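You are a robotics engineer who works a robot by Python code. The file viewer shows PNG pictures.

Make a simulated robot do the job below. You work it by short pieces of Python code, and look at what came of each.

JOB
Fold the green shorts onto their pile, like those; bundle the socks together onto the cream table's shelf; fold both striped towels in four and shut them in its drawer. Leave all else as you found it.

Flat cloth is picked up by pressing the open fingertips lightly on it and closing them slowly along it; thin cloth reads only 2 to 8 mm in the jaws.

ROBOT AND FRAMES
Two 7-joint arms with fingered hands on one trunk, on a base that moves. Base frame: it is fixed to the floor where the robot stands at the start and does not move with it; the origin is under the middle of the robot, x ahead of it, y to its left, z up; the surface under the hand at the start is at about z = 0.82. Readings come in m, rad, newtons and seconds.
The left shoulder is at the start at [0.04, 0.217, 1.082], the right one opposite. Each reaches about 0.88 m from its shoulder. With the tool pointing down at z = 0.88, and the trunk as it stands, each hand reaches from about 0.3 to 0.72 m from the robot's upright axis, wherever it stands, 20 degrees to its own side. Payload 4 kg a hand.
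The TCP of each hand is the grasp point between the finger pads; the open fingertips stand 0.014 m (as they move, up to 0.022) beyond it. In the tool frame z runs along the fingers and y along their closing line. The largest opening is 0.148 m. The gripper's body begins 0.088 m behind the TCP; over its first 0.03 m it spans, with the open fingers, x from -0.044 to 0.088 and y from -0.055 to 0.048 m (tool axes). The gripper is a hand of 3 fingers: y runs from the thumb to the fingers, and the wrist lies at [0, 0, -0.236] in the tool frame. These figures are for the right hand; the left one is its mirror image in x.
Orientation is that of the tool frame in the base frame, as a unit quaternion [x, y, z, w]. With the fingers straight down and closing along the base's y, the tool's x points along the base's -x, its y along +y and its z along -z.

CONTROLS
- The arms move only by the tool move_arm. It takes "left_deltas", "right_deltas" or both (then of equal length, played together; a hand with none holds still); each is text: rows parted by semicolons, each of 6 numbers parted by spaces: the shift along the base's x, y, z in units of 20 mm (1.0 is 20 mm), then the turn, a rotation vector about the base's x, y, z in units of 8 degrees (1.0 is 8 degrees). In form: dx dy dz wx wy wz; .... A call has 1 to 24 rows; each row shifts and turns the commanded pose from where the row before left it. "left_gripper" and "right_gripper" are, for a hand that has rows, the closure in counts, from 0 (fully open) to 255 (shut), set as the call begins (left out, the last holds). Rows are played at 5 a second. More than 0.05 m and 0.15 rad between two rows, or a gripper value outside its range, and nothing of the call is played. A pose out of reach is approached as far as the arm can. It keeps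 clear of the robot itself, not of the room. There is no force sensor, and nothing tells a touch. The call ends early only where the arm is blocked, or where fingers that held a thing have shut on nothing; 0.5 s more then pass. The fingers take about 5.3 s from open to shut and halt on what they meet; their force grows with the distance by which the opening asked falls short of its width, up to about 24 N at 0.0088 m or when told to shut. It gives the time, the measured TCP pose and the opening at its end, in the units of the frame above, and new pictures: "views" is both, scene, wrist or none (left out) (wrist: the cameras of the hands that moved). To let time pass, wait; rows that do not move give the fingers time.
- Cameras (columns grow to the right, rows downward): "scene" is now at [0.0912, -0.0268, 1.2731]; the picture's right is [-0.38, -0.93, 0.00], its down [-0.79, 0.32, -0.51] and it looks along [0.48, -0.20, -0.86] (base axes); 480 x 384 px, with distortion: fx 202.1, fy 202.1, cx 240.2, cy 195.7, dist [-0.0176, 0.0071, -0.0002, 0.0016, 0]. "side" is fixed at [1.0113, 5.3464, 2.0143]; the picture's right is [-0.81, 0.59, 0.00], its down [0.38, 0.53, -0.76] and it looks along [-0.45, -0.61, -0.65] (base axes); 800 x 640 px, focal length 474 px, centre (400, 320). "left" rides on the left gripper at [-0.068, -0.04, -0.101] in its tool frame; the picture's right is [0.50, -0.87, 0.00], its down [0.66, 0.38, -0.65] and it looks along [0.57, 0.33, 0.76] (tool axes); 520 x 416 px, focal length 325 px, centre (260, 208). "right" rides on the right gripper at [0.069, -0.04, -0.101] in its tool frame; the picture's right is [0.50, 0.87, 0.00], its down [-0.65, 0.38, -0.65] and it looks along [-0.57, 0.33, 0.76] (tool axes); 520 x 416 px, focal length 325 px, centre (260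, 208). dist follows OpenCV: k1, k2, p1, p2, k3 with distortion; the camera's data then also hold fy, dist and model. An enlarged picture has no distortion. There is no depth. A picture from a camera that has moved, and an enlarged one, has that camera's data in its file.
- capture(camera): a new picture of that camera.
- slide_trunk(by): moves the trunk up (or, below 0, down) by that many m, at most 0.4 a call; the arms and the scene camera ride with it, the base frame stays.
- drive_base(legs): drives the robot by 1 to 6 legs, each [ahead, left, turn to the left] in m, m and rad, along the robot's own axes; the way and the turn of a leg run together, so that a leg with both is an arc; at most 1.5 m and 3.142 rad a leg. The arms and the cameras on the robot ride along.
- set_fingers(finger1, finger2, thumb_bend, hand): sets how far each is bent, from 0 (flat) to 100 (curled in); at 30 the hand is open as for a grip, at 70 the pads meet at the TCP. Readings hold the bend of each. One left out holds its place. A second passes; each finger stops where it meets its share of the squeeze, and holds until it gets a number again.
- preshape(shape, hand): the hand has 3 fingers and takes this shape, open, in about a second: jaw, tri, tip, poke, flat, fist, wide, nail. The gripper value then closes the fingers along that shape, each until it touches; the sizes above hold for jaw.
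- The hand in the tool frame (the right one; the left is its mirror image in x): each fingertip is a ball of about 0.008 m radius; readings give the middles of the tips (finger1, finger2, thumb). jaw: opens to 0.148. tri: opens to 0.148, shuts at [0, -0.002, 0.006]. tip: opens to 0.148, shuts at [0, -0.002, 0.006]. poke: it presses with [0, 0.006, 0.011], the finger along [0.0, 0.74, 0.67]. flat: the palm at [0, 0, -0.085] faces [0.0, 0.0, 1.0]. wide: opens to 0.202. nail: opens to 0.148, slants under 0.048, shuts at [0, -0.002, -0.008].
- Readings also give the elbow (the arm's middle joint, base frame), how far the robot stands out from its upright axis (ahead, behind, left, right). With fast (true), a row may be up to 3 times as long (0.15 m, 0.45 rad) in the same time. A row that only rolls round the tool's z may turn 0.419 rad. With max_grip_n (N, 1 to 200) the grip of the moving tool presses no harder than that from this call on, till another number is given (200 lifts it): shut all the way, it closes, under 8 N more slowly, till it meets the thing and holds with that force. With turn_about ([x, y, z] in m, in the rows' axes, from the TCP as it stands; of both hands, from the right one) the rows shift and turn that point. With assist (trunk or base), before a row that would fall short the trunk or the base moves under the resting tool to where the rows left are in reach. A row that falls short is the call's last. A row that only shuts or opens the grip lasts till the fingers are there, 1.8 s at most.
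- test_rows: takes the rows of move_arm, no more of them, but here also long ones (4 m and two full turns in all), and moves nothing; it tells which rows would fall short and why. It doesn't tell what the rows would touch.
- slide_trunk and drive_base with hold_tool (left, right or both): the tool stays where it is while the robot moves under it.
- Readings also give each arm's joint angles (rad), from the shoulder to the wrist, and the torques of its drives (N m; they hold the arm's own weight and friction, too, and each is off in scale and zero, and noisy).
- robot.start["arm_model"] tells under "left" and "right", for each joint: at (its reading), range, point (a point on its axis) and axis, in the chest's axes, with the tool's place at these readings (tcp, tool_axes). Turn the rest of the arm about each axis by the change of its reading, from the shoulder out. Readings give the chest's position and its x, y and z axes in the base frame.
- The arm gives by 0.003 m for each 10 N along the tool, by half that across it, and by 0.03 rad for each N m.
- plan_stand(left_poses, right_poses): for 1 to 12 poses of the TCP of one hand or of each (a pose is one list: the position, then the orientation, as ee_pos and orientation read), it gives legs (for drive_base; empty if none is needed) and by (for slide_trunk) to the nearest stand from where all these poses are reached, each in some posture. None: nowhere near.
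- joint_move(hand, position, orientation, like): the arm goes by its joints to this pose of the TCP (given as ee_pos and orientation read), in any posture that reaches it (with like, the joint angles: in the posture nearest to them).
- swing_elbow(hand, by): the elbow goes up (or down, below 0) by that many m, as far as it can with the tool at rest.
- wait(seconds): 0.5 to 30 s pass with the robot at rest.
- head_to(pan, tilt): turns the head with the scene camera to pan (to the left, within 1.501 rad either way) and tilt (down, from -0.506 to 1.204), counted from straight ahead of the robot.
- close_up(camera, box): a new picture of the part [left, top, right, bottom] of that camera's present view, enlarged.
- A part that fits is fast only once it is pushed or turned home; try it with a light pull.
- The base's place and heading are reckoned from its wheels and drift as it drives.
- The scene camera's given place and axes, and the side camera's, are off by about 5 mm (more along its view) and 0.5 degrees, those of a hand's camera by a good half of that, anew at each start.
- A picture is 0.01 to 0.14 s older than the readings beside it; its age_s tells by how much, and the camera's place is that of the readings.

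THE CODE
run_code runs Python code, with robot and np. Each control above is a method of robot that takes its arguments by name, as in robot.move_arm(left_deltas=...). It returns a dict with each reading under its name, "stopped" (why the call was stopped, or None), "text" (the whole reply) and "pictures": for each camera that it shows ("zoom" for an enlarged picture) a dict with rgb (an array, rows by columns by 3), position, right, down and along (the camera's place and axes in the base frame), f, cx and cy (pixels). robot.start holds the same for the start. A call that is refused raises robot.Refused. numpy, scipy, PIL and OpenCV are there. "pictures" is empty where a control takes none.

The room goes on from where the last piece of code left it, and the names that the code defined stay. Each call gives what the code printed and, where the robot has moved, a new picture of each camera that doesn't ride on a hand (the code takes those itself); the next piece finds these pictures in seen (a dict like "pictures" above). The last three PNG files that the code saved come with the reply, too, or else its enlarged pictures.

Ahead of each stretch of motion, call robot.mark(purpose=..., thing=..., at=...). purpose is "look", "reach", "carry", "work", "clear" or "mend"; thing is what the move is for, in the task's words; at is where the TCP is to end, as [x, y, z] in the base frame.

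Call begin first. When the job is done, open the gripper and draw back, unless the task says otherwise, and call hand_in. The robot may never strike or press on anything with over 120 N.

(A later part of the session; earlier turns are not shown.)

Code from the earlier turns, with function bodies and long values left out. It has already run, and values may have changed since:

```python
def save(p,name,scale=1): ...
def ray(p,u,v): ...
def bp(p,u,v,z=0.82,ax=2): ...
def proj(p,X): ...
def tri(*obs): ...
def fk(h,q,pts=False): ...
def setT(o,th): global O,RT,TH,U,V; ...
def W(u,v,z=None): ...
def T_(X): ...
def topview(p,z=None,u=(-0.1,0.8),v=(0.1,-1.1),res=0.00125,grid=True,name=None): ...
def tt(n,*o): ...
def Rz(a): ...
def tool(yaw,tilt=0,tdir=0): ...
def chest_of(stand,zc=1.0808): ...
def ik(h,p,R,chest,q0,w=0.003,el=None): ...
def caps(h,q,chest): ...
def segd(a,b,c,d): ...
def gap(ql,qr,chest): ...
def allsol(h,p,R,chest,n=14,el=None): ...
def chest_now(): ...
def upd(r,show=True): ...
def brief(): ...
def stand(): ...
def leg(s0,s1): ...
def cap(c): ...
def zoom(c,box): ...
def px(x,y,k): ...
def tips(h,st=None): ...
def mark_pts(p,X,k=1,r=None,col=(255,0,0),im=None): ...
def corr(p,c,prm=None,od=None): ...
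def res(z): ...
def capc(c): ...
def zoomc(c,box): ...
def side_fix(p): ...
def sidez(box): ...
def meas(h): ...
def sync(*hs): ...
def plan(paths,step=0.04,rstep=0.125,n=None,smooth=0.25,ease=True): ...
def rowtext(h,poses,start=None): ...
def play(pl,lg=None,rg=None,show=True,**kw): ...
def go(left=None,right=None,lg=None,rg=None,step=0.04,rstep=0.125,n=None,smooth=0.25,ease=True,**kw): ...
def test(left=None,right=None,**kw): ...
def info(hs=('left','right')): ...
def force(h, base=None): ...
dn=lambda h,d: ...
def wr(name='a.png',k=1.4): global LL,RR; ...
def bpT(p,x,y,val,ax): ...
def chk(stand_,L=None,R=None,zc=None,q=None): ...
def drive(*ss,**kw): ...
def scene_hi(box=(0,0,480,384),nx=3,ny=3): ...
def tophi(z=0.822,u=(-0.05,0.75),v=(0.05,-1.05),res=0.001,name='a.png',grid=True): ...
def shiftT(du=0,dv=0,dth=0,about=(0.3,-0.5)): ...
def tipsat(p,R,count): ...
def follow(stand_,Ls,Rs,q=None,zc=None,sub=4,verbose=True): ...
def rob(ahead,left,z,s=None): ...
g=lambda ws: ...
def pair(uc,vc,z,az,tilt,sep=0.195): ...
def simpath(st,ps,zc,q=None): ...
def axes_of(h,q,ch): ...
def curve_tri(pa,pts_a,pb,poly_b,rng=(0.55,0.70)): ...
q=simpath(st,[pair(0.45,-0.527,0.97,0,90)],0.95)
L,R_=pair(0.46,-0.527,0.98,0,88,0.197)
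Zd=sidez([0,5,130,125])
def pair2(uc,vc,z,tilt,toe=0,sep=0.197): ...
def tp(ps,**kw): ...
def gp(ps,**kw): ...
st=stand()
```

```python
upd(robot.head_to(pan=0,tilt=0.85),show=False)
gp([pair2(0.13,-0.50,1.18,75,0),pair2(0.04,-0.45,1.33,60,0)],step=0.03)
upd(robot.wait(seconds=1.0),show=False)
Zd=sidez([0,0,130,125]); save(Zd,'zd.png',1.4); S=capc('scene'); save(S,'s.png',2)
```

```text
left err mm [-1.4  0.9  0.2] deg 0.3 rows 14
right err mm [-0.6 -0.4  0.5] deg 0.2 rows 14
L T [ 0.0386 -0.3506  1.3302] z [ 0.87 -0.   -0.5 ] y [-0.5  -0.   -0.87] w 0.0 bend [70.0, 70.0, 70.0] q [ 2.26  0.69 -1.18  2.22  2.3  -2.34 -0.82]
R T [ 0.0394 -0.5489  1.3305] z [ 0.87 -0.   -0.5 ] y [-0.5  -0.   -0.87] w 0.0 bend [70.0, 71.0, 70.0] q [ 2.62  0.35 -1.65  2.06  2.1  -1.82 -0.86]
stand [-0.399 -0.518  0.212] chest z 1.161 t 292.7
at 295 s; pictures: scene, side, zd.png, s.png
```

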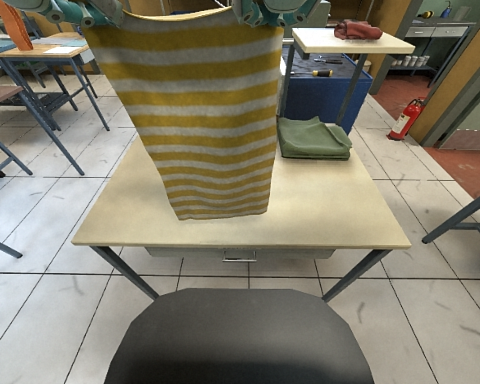

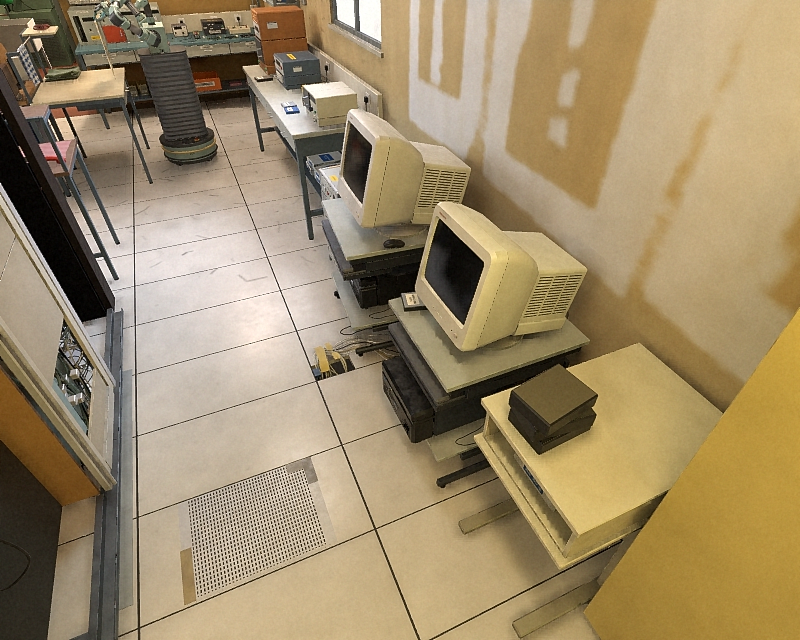

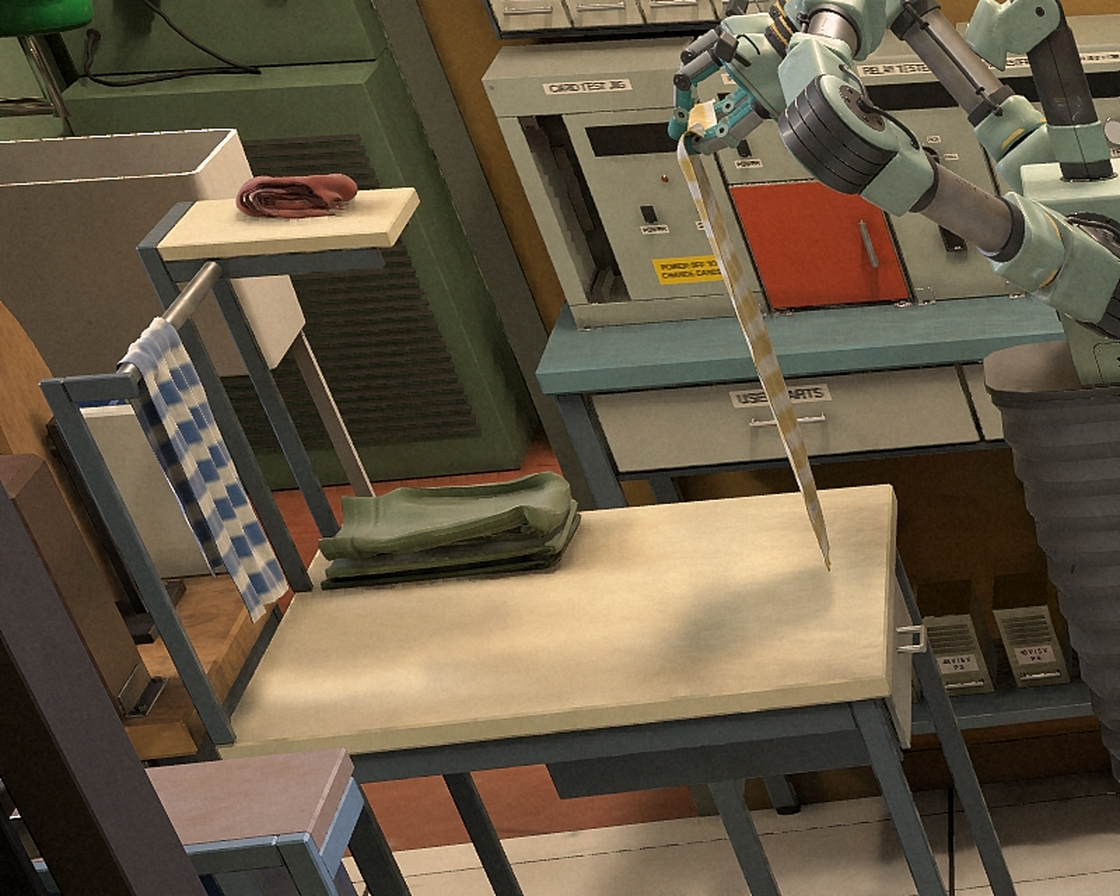

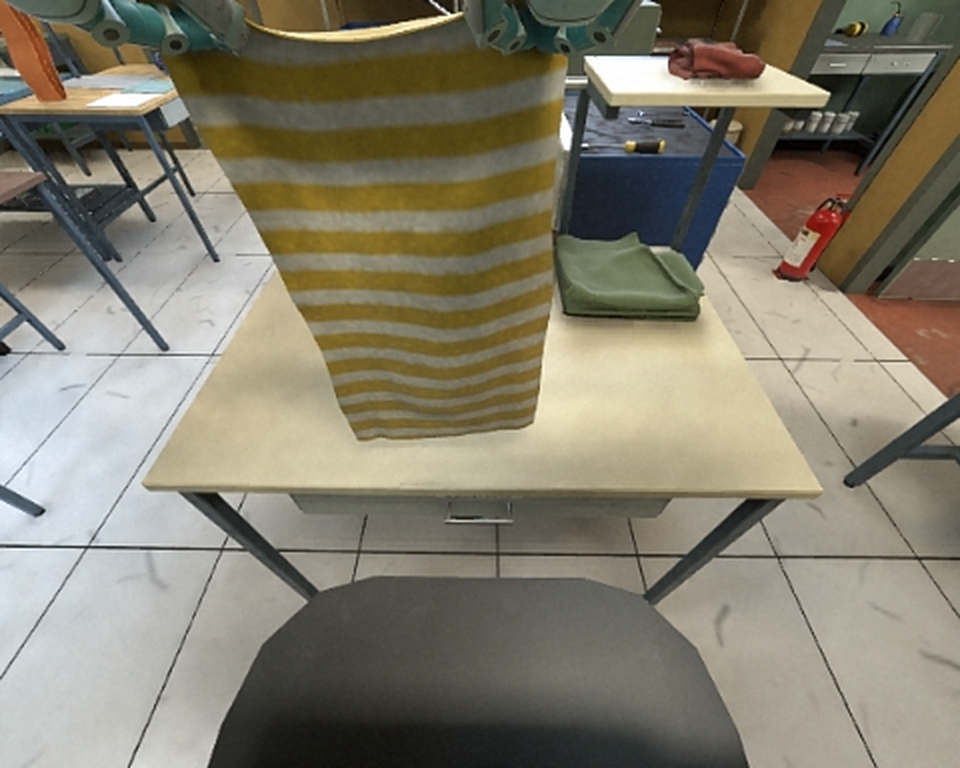

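```python
Zs=zoomc('scene',[160,170,290,250]); save(Zs,'zs.png',2)
Z2=sidez([85,50,130,90]); save(Z2,'zd.png',1.2)
print('FL',T_(bp(S,*px(143,485,2),0.82)).round(3),'FR',T_(bp(S,*px(822,492,2),0.82)).round(3))
tt('bl',(S,*px(358,439,2)),(Zd,*px(829,571,1.4)))
tt('br',(S,*px(533,424,2)),(Zd,*px(803,495,1.4)))
print(bpT(S,*px(358,439,2),0.05,0),bpT(S,*px(533,424,2),0.05,0))
```

```text
FL [ 0.002 -0.01   0.82 ] FR [ 0.001 -1.013  0.82 ]
bl [ 0.0532 -0.3332  0.8657] [0.0033, 0.0033]
br [ 0.0699 -0.589   0.8969] [0.0048, 0.0048]
[ 0.05   -0.3366  0.8761] [ 0.05   -0.5856  0.9153]
at 295 s; pictures: zs.png, zd.png
```

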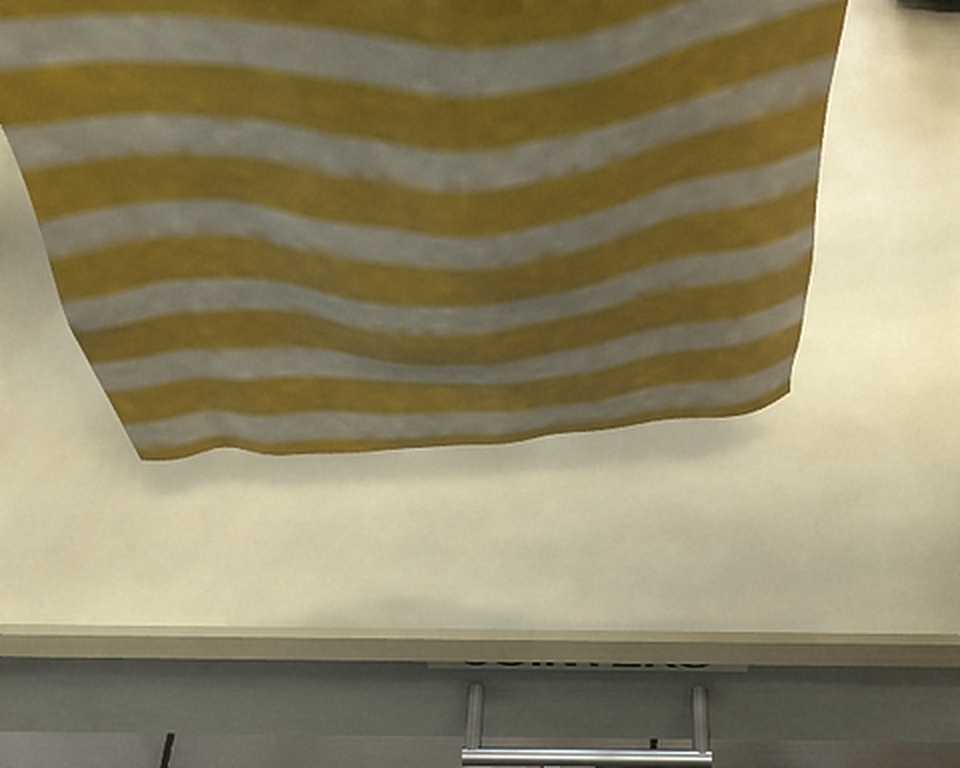

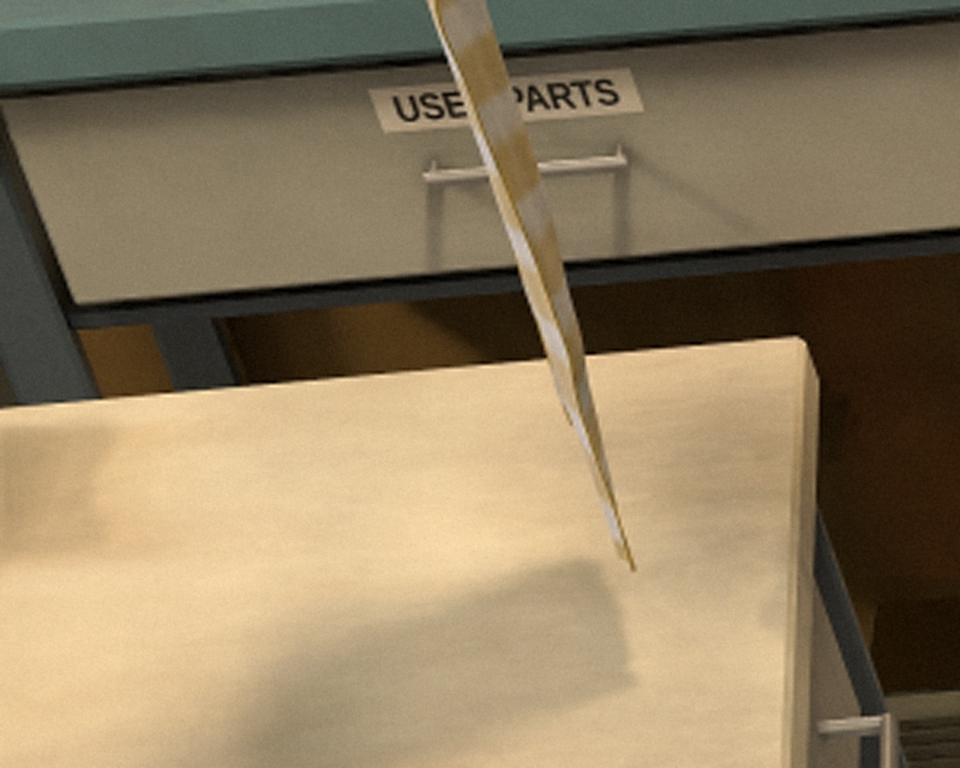

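```python
robot.mark(purpose='work',thing='yellow striped towel',at=W(0.13,-0.45,0.85).tolist())
gp([pair2(0.05,-0.45,1.285,60),pair2(0.15,-0.45,1.248,60),pair2(0.345,-0.45,1.055,60)],step=0.03)
Zd=sidez([40,20,130,100]); save(Zd,'zd.png',1.2); S=capc('scene'); save(S,'s.png',2)
im=tophi(0.822,(-0.02,0.45),(-0.2,-0.7),0.0006,'top.png')
```

```text
left err mm [-1.2  0.4  0.2] deg 0.3 rows 16
right err mm [-0.7 -0.9  0.3] deg 0.2 rows 16
L T [ 0.3438 -0.3511  1.0552] z [ 0.87 -0.   -0.5 ] y [-0.5  -0.   -0.87] w 0.0 bend [70.0, 70.0, 70.0] q [ 1.26  0.48 -1.    1.59  0.9  -1.56 -1.78]
R T [ 0.3443 -0.5494  1.0553] z [ 0.87 -0.   -0.5 ] y [-0.5  -0.   -0.87] w 0.0 bend [70.0, 71.0, 70.0] q [ 1.74  0.24 -1.81  1.44  1.07 -1.34 -1.25]
stand [-0.399 -0.518  0.212] chest z 1.1611 t 298.8
at 300 s; pictures: scene, side, zd.png, s.png, top.png
```

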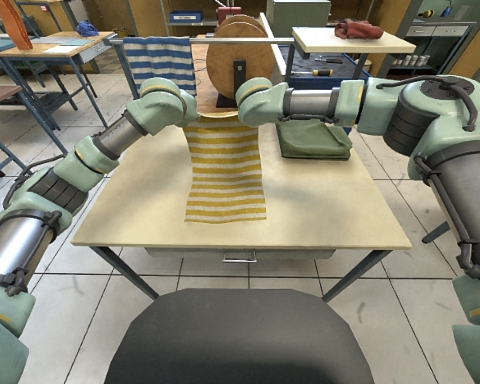

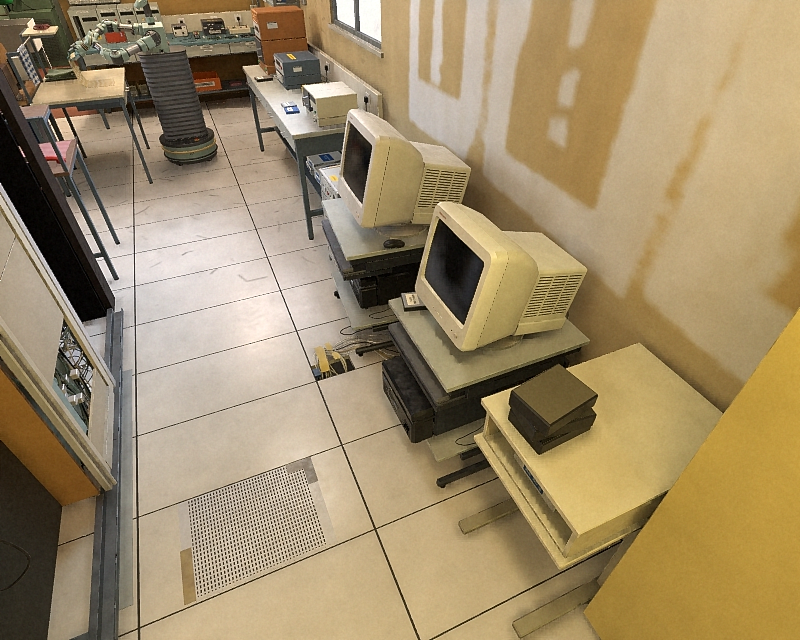

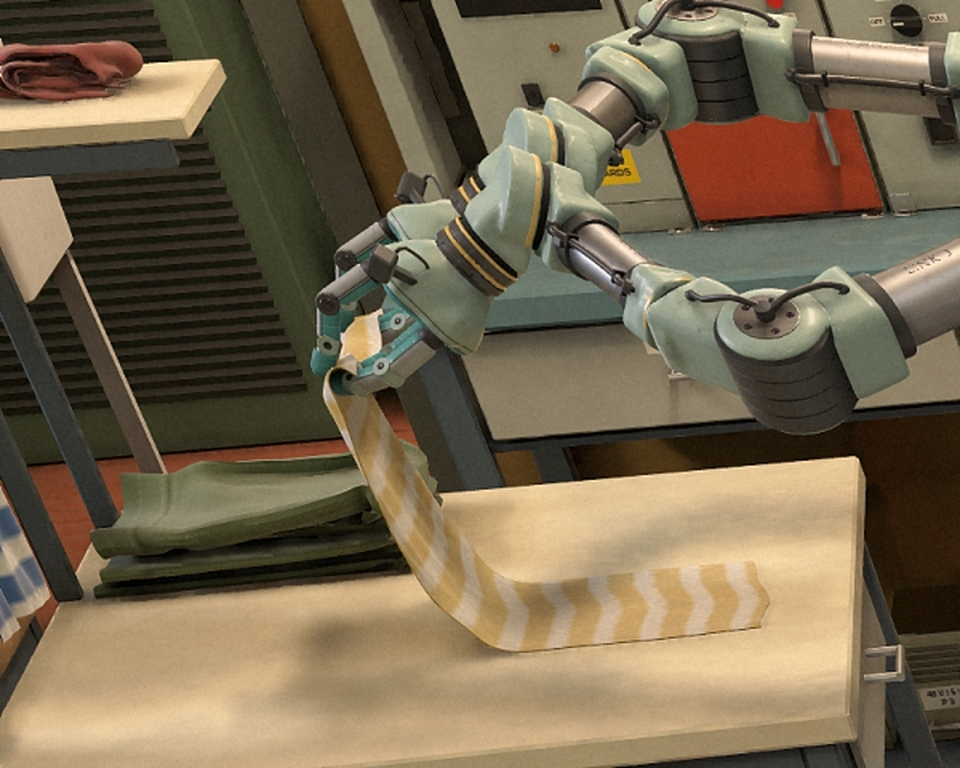

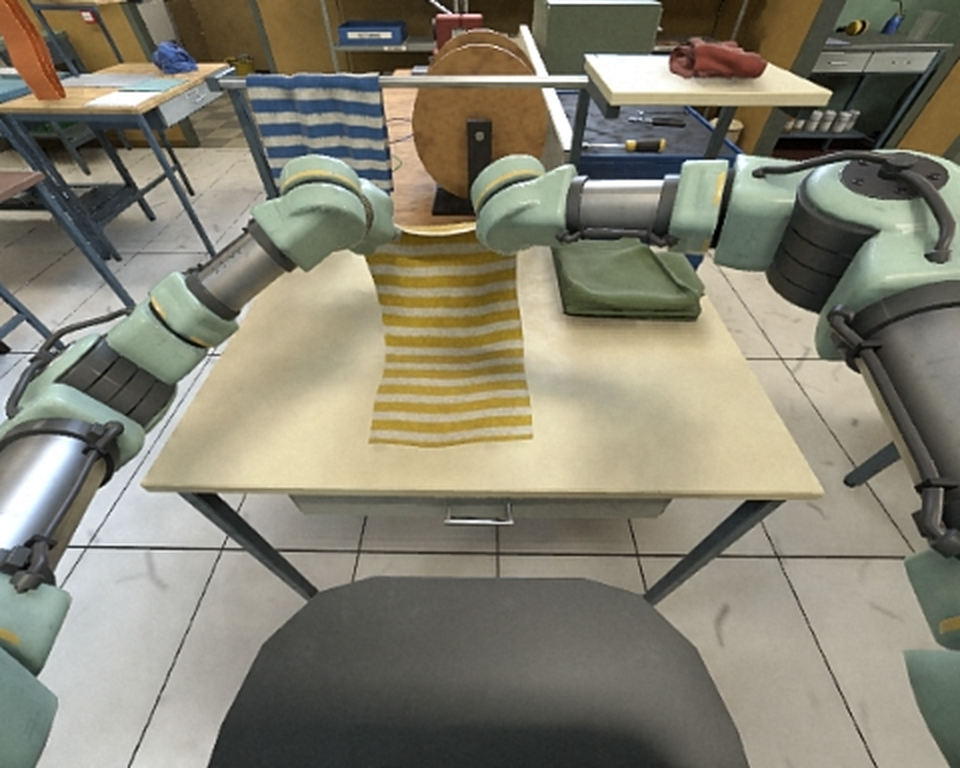

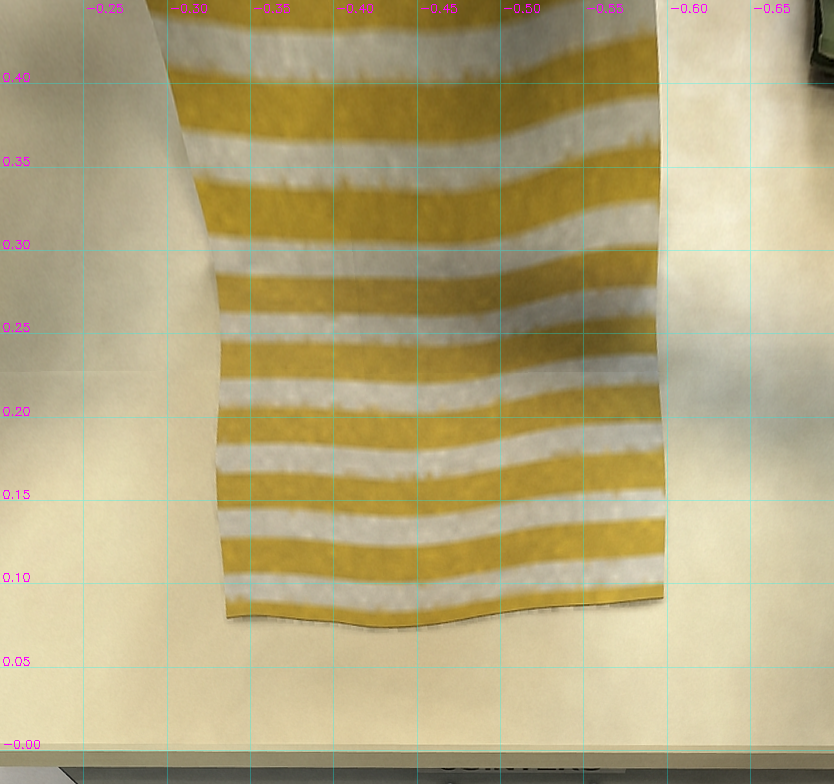

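```python
def pr(ul,ur,vc,z,tilt,sep=0.201): 
    R=tool(90,tilt,0); return (W(ul,vc+sep/2,z),R),(W(ur,vc-sep/2,z),R)
gp([pr(0.25,0.255,-0.46,1.01,58),pr(0.165,0.175,-0.467,0.935,56),pr(0.115,0.128,-0.468,0.868,55)],step=0.03)
Zd=sidez([70,45,130,95]); save(Zd,'zd.png',1.2); wr('w.png')
im=tophi(0.822,(-0.02,0.45),(-0.2,-0.7),0.0006,'top.png')
```

```text
left err mm [-0.7 -0.1  0.8] deg 0.3 rows 12
right err mm [-0.2 -0.2  1.1] deg 0.2 rows 12
L T [ 0.1143 -0.3676  0.8688] z [ 0.82  0.   -0.57] y [-0.57 -0.   -0.82] w 0.0 bend [70.0, 70.0, 70.0] q [ 0.73  0.64 -1.17  2.3   0.66 -1.98 -1.23]
R T [ 0.1278 -0.5687  0.8691] z [ 0.82  0.   -0.57] y [-0.57 -0.   -0.82] w 0.0 bend [70.0, 71.0, 70.0] q [ 1.44  0.32 -2.01  2.14  0.97 -2.02 -0.44]
stand [-0.399 -0.518  0.212] chest z 1.164 t 303.1
at 303 s; pictures: scene, side, zd.png, w.png, top.png
```

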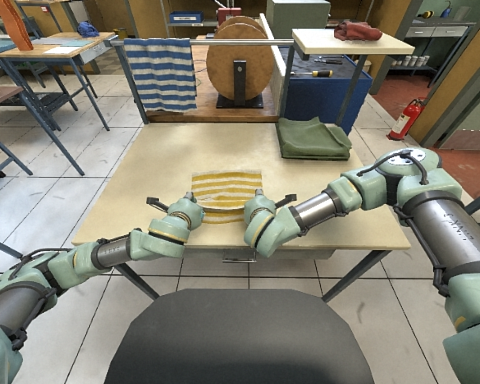

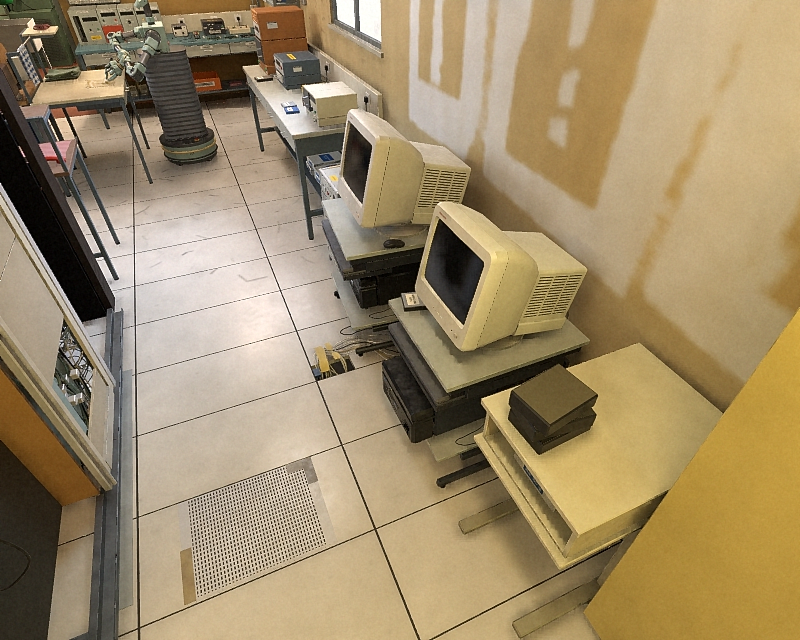

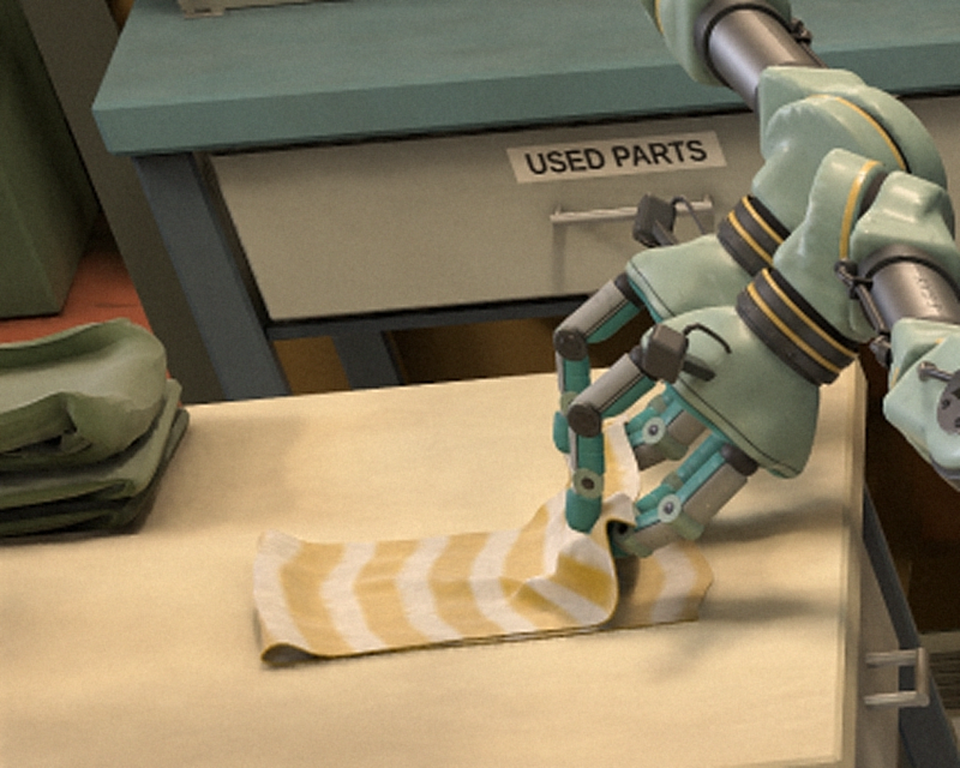

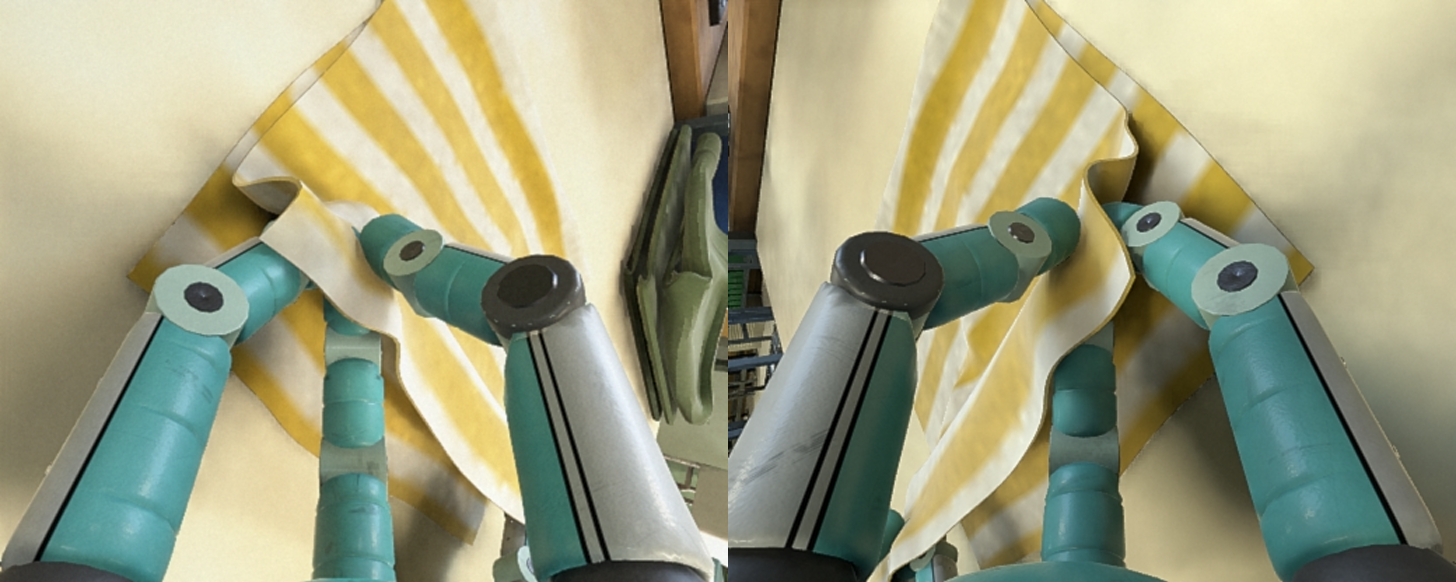

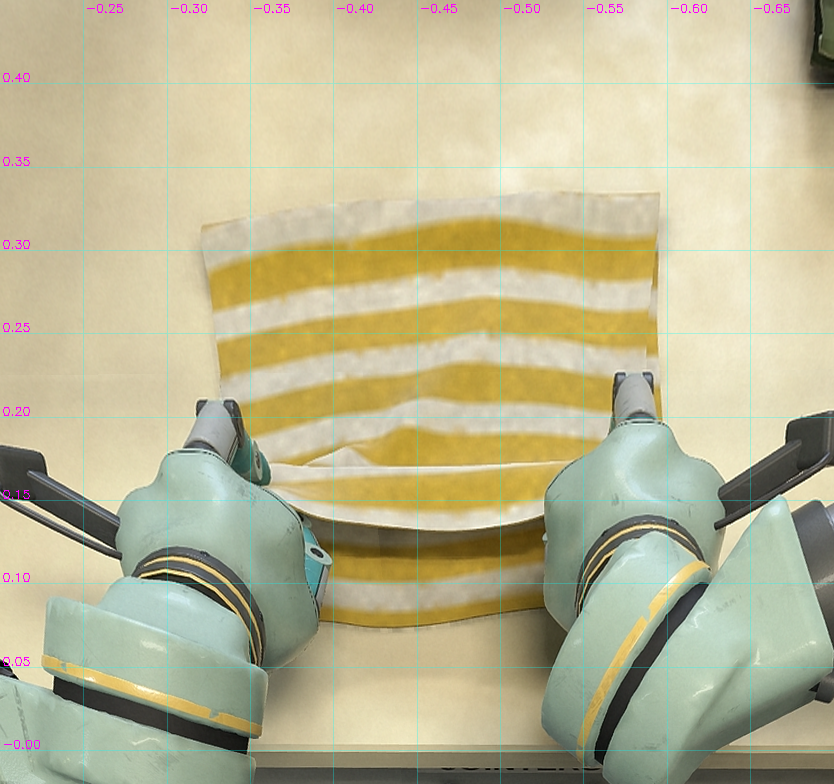

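```python
robot.mark(purpose='mend',thing='yellow striped towel',at=W(0.12,-0.468,0.866).tolist())
gp([pr(0.175,0.19,-0.468,0.985,58),pr(0.29,0.30,-0.468,1.045,60),pr(0.375,0.38,-0.468,1.040,60),pr(0.345,0.35,-0.468,1.022,60),pr(0.27,0.278,-0.469,0.992,58),pr(0.19,0.20,-0.47,0.925,56),pr(0.125,0.137,-0.47,0.866,55,0.203)],step=0.03,smooth=0.15)
Zd=sidez([70,45,130,95]); save(Zd,'zd.png',1.2); wr('w.png')
im=tophi(0.826,(-0.02,0.45),(-0.2,-0.7),0.0006,'top.png')
```

```text
left err mm [-1.3  0.   0.3] deg 0.5 rows 23
right err mm [-0.1 -0.3  0.7] deg 0.1 rows 23
L T [ 0.1237 -0.3685  0.8663] z [ 0.82 -0.01 -0.57] y [-0.57 -0.   -0.82] w 0.0 bend [71.0, 70.0, 70.0] q [ 0.71  0.63 -1.12  2.27  0.65 -1.94 -1.3 ]
R T [ 0.1369 -0.5718  0.8667] z [ 0.82 -0.   -0.57] y [-0.57 -0.   -0.82] w 0.0 bend [70.0, 71.0, 70.0] q [ 1.41  0.35 -1.96  2.12  0.94 -1.99 -0.52]
stand [-0.399 -0.518  0.212] chest z 1.1614 t 308.4
at 312 s; pictures: scene, side, zd.png, w.png, top.png
```

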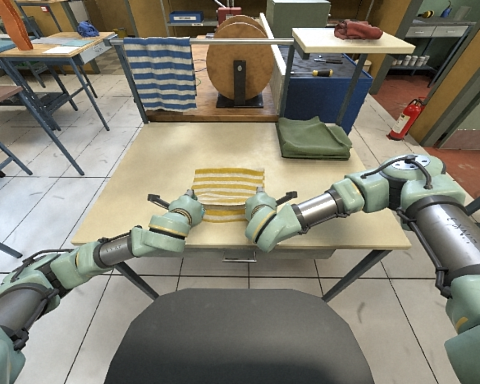

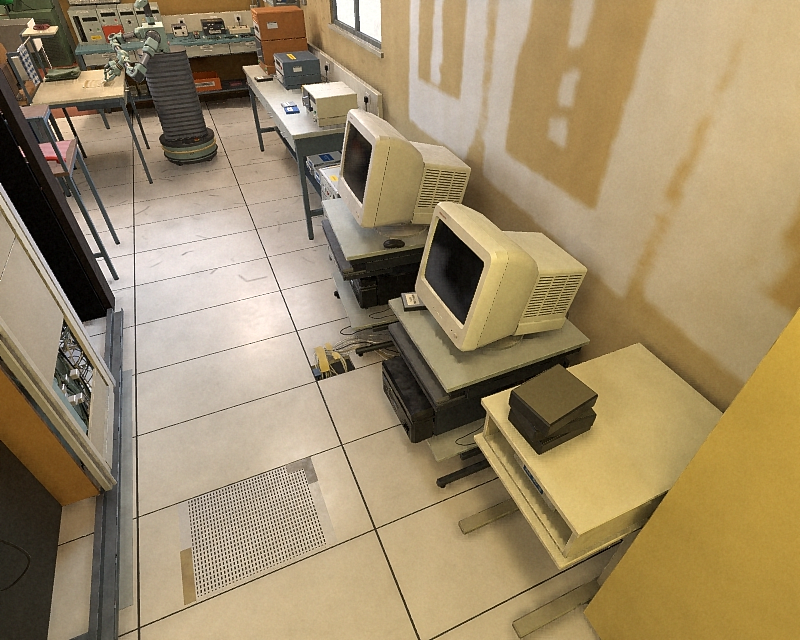

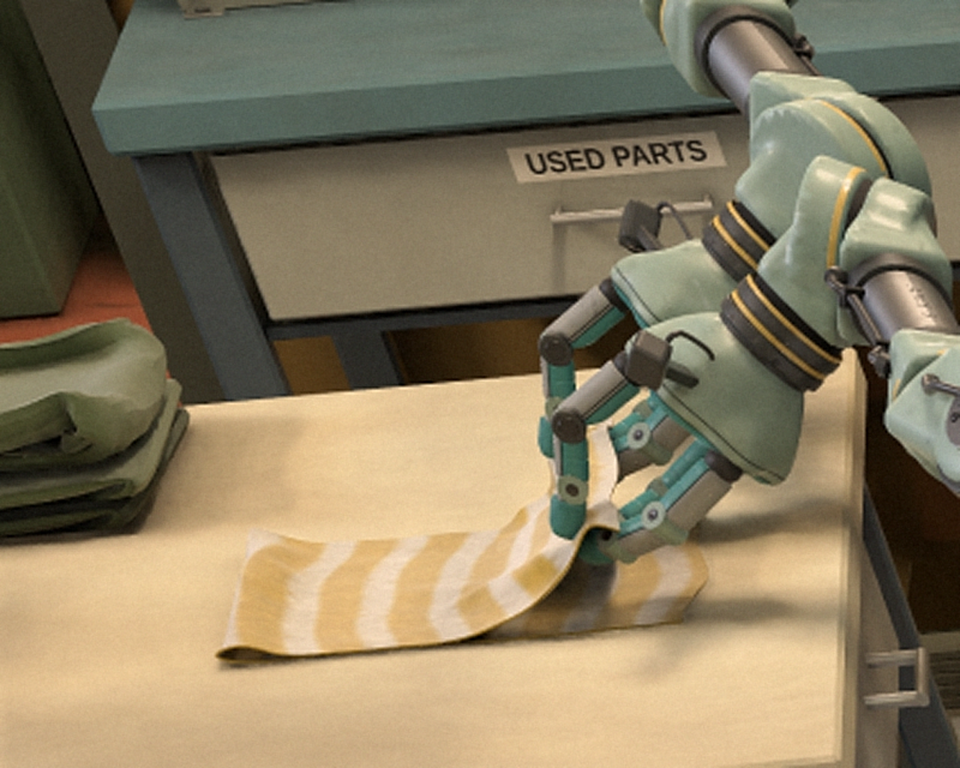

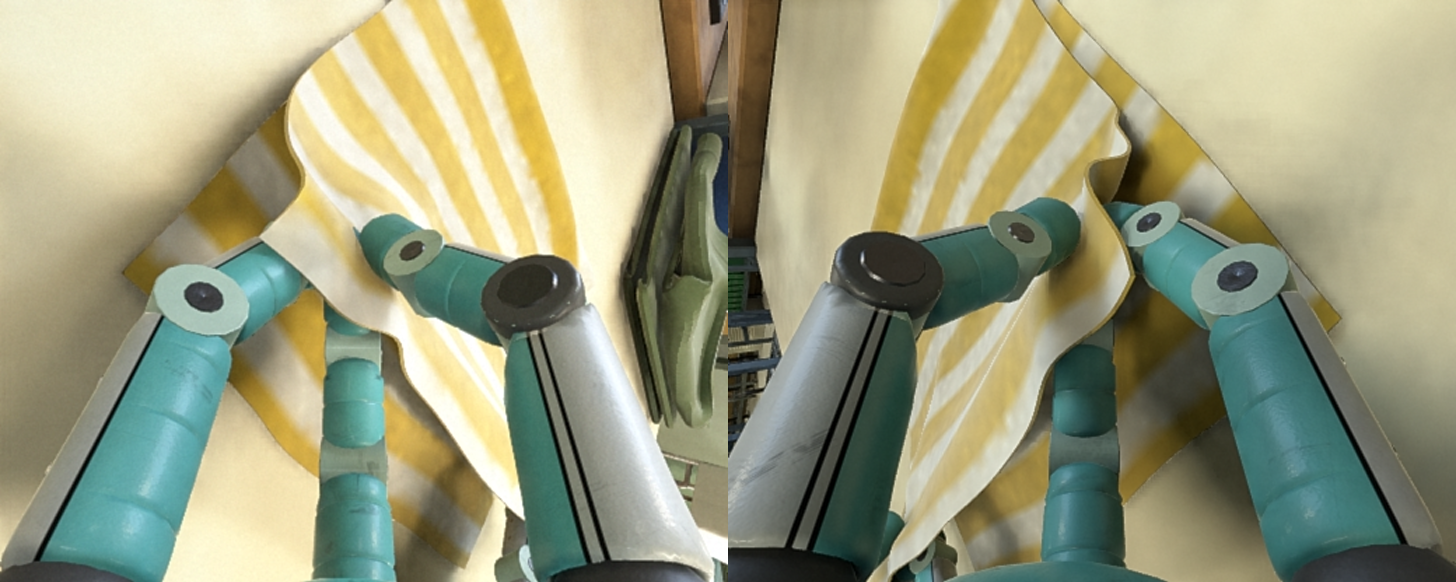

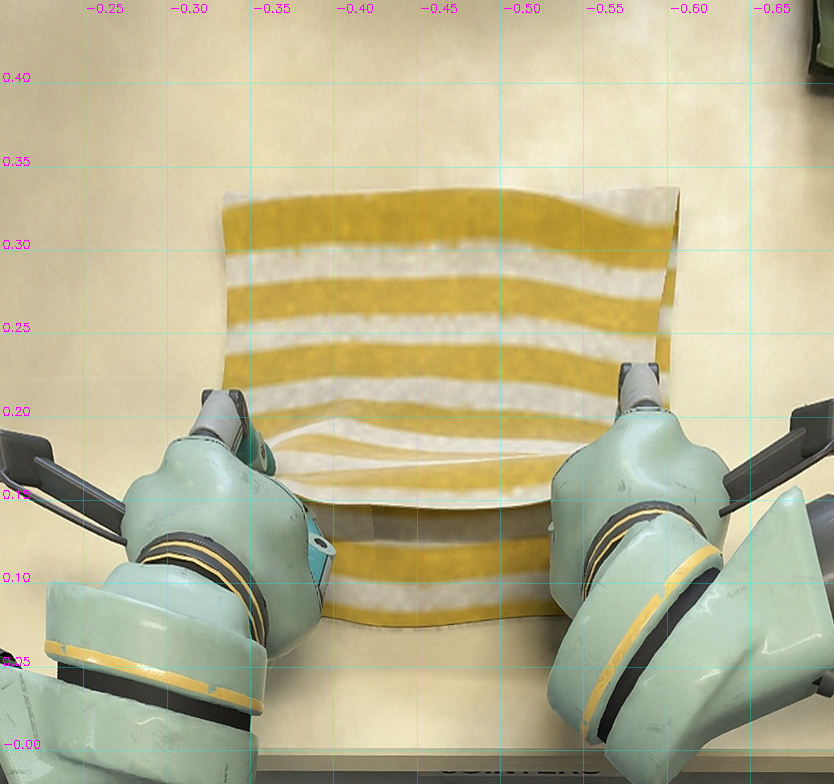

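```python
print(bpT(LL,*px(123,272,1.4),0.822,2).round(3),bpT(RR,*px(613,319,1.4),0.822,2).round(3))
tt('held L corner',(LL,*px(260,237,1.4)),(Zd,*px(620,528,1.2)))
print('held L edge',[bpT(LL,*px(x,y,1.4),0.868,2).round(3) for x,y in [(260,237),(303,185)]])
print('held R edge',[bpT(RR,*px(x,y,1.4),0.872,2).round(3) for x,y in [(403,278),(360,185)]])
print('top R edge',bpT(RR,*px(390,110,1.4),0.828,2).round(3),'low R edge',bpT(RR,*px(420,100,1.4),0.822,2).round(3))
```

```text
[ 0.094 -0.338  0.822] [ 0.087 -0.602  0.822]
held L corner [ 0.1049 -0.3395  0.871 ] [0.003, 0.003]
held L edge [array([ 0.11 , -0.341,  0.868]), array([ 0.127, -0.341,  0.868])]
held R edge [array([ 0.118, -0.588,  0.872]), array([ 0.145, -0.594,  0.872])]
top R edge [ 0.189 -0.597  0.828] low R edge [ 0.185 -0.606  0.822]
at 312 s; pictures: none, as the robot has not moved
```

```python
robot.mark(purpose='work',thing='yellow striped towel',at=W(0.116,-0.3675,0.846).tolist())
go(left=[(W(0.117,-0.3675,0.846),tool(90,52,0))],right=[(W(0.116,-0.573,0.846),tool(90,52,0))],step=0.015)
robot.mark(purpose='clear',thing='yellow striped towel',at=W(0.07,-0.3675,0.87).tolist())
for h in ('left','right'): upd(robot.set_fingers(finger1=68,finger2=68,thumb_bend=50,hand=h),show=False)
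go(left=[(W(0.085,-0.3675,0.846),tool(90,42,0)),(W(0.06,-0.3675,0.875),tool(90,32,0))],right=[(W(0.08,-0.573,0.846),tool(90,42,0)),(W(0.055,-0.573,0.875),tool(90,32,0))],step=0.02)
Zd=sidez([70,45,130,95]); save(Zd,'zd.png',1.2); wr('w.png')
im=tophi(0.826,(-0.02,0.45),(-0.2,-0.7),0.0006,'top.png')
```

```text
left err mm [-0.7 -0.7  0.8] deg 0.5 rows 3
right err mm [-0.5  0.   1.1] deg 0.3 rows 3
L T [ 0.1163 -0.3682  0.8468] z [ 0.79 -0.01 -0.61] y [-0.61 -0.   -0.79] w 0.0 bend [71.0, 70.0, 70.0] q [ 0.7   0.63 -1.13  2.25  0.68 -1.93 -1.3 ]
R T [ 0.1155 -0.573   0.8471] z [ 0.79  0.   -0.61] y [-0.61  0.   -0.79] w 0.0 bend [70.0, 71.0, 70.0] q [ 1.39  0.35 -1.98  2.15  0.97 -2.02 -0.47]
stand [-0.399 -0.518  0.212] chest z 1.1602 t 313.5
left err mm [-0.5 -0.1  0.3] deg 0.2 rows 5
right err mm [-0.3 -0.4  1. ] deg 0.2 rows 5
L T [ 0.0595 -0.3676  0.8753] z [ 0.53 -0.   -0.85] y [-0.85  0.   -0.53] w 0.0364 bend [68.0, 68.0, 50.0] q [ 0.85  0.59 -1.02  2.36  1.55 -2.48 -0.91]
R T [ 0.0547 -0.5734  0.876 ] z [ 0.53  0.   -0.85] y [-0.85 -0.   -0.53] w 0.0367 bend [68.0, 68.0, 50.0] q [ 1.54  0.37 -1.86  2.26  1.44 -1.91 -0.55]
stand [-0.399 -0.518  0.212] chest z 1.1615 t 318.4
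at 318 s; pictures: scene, side, zd.png, w.png, top.png
```

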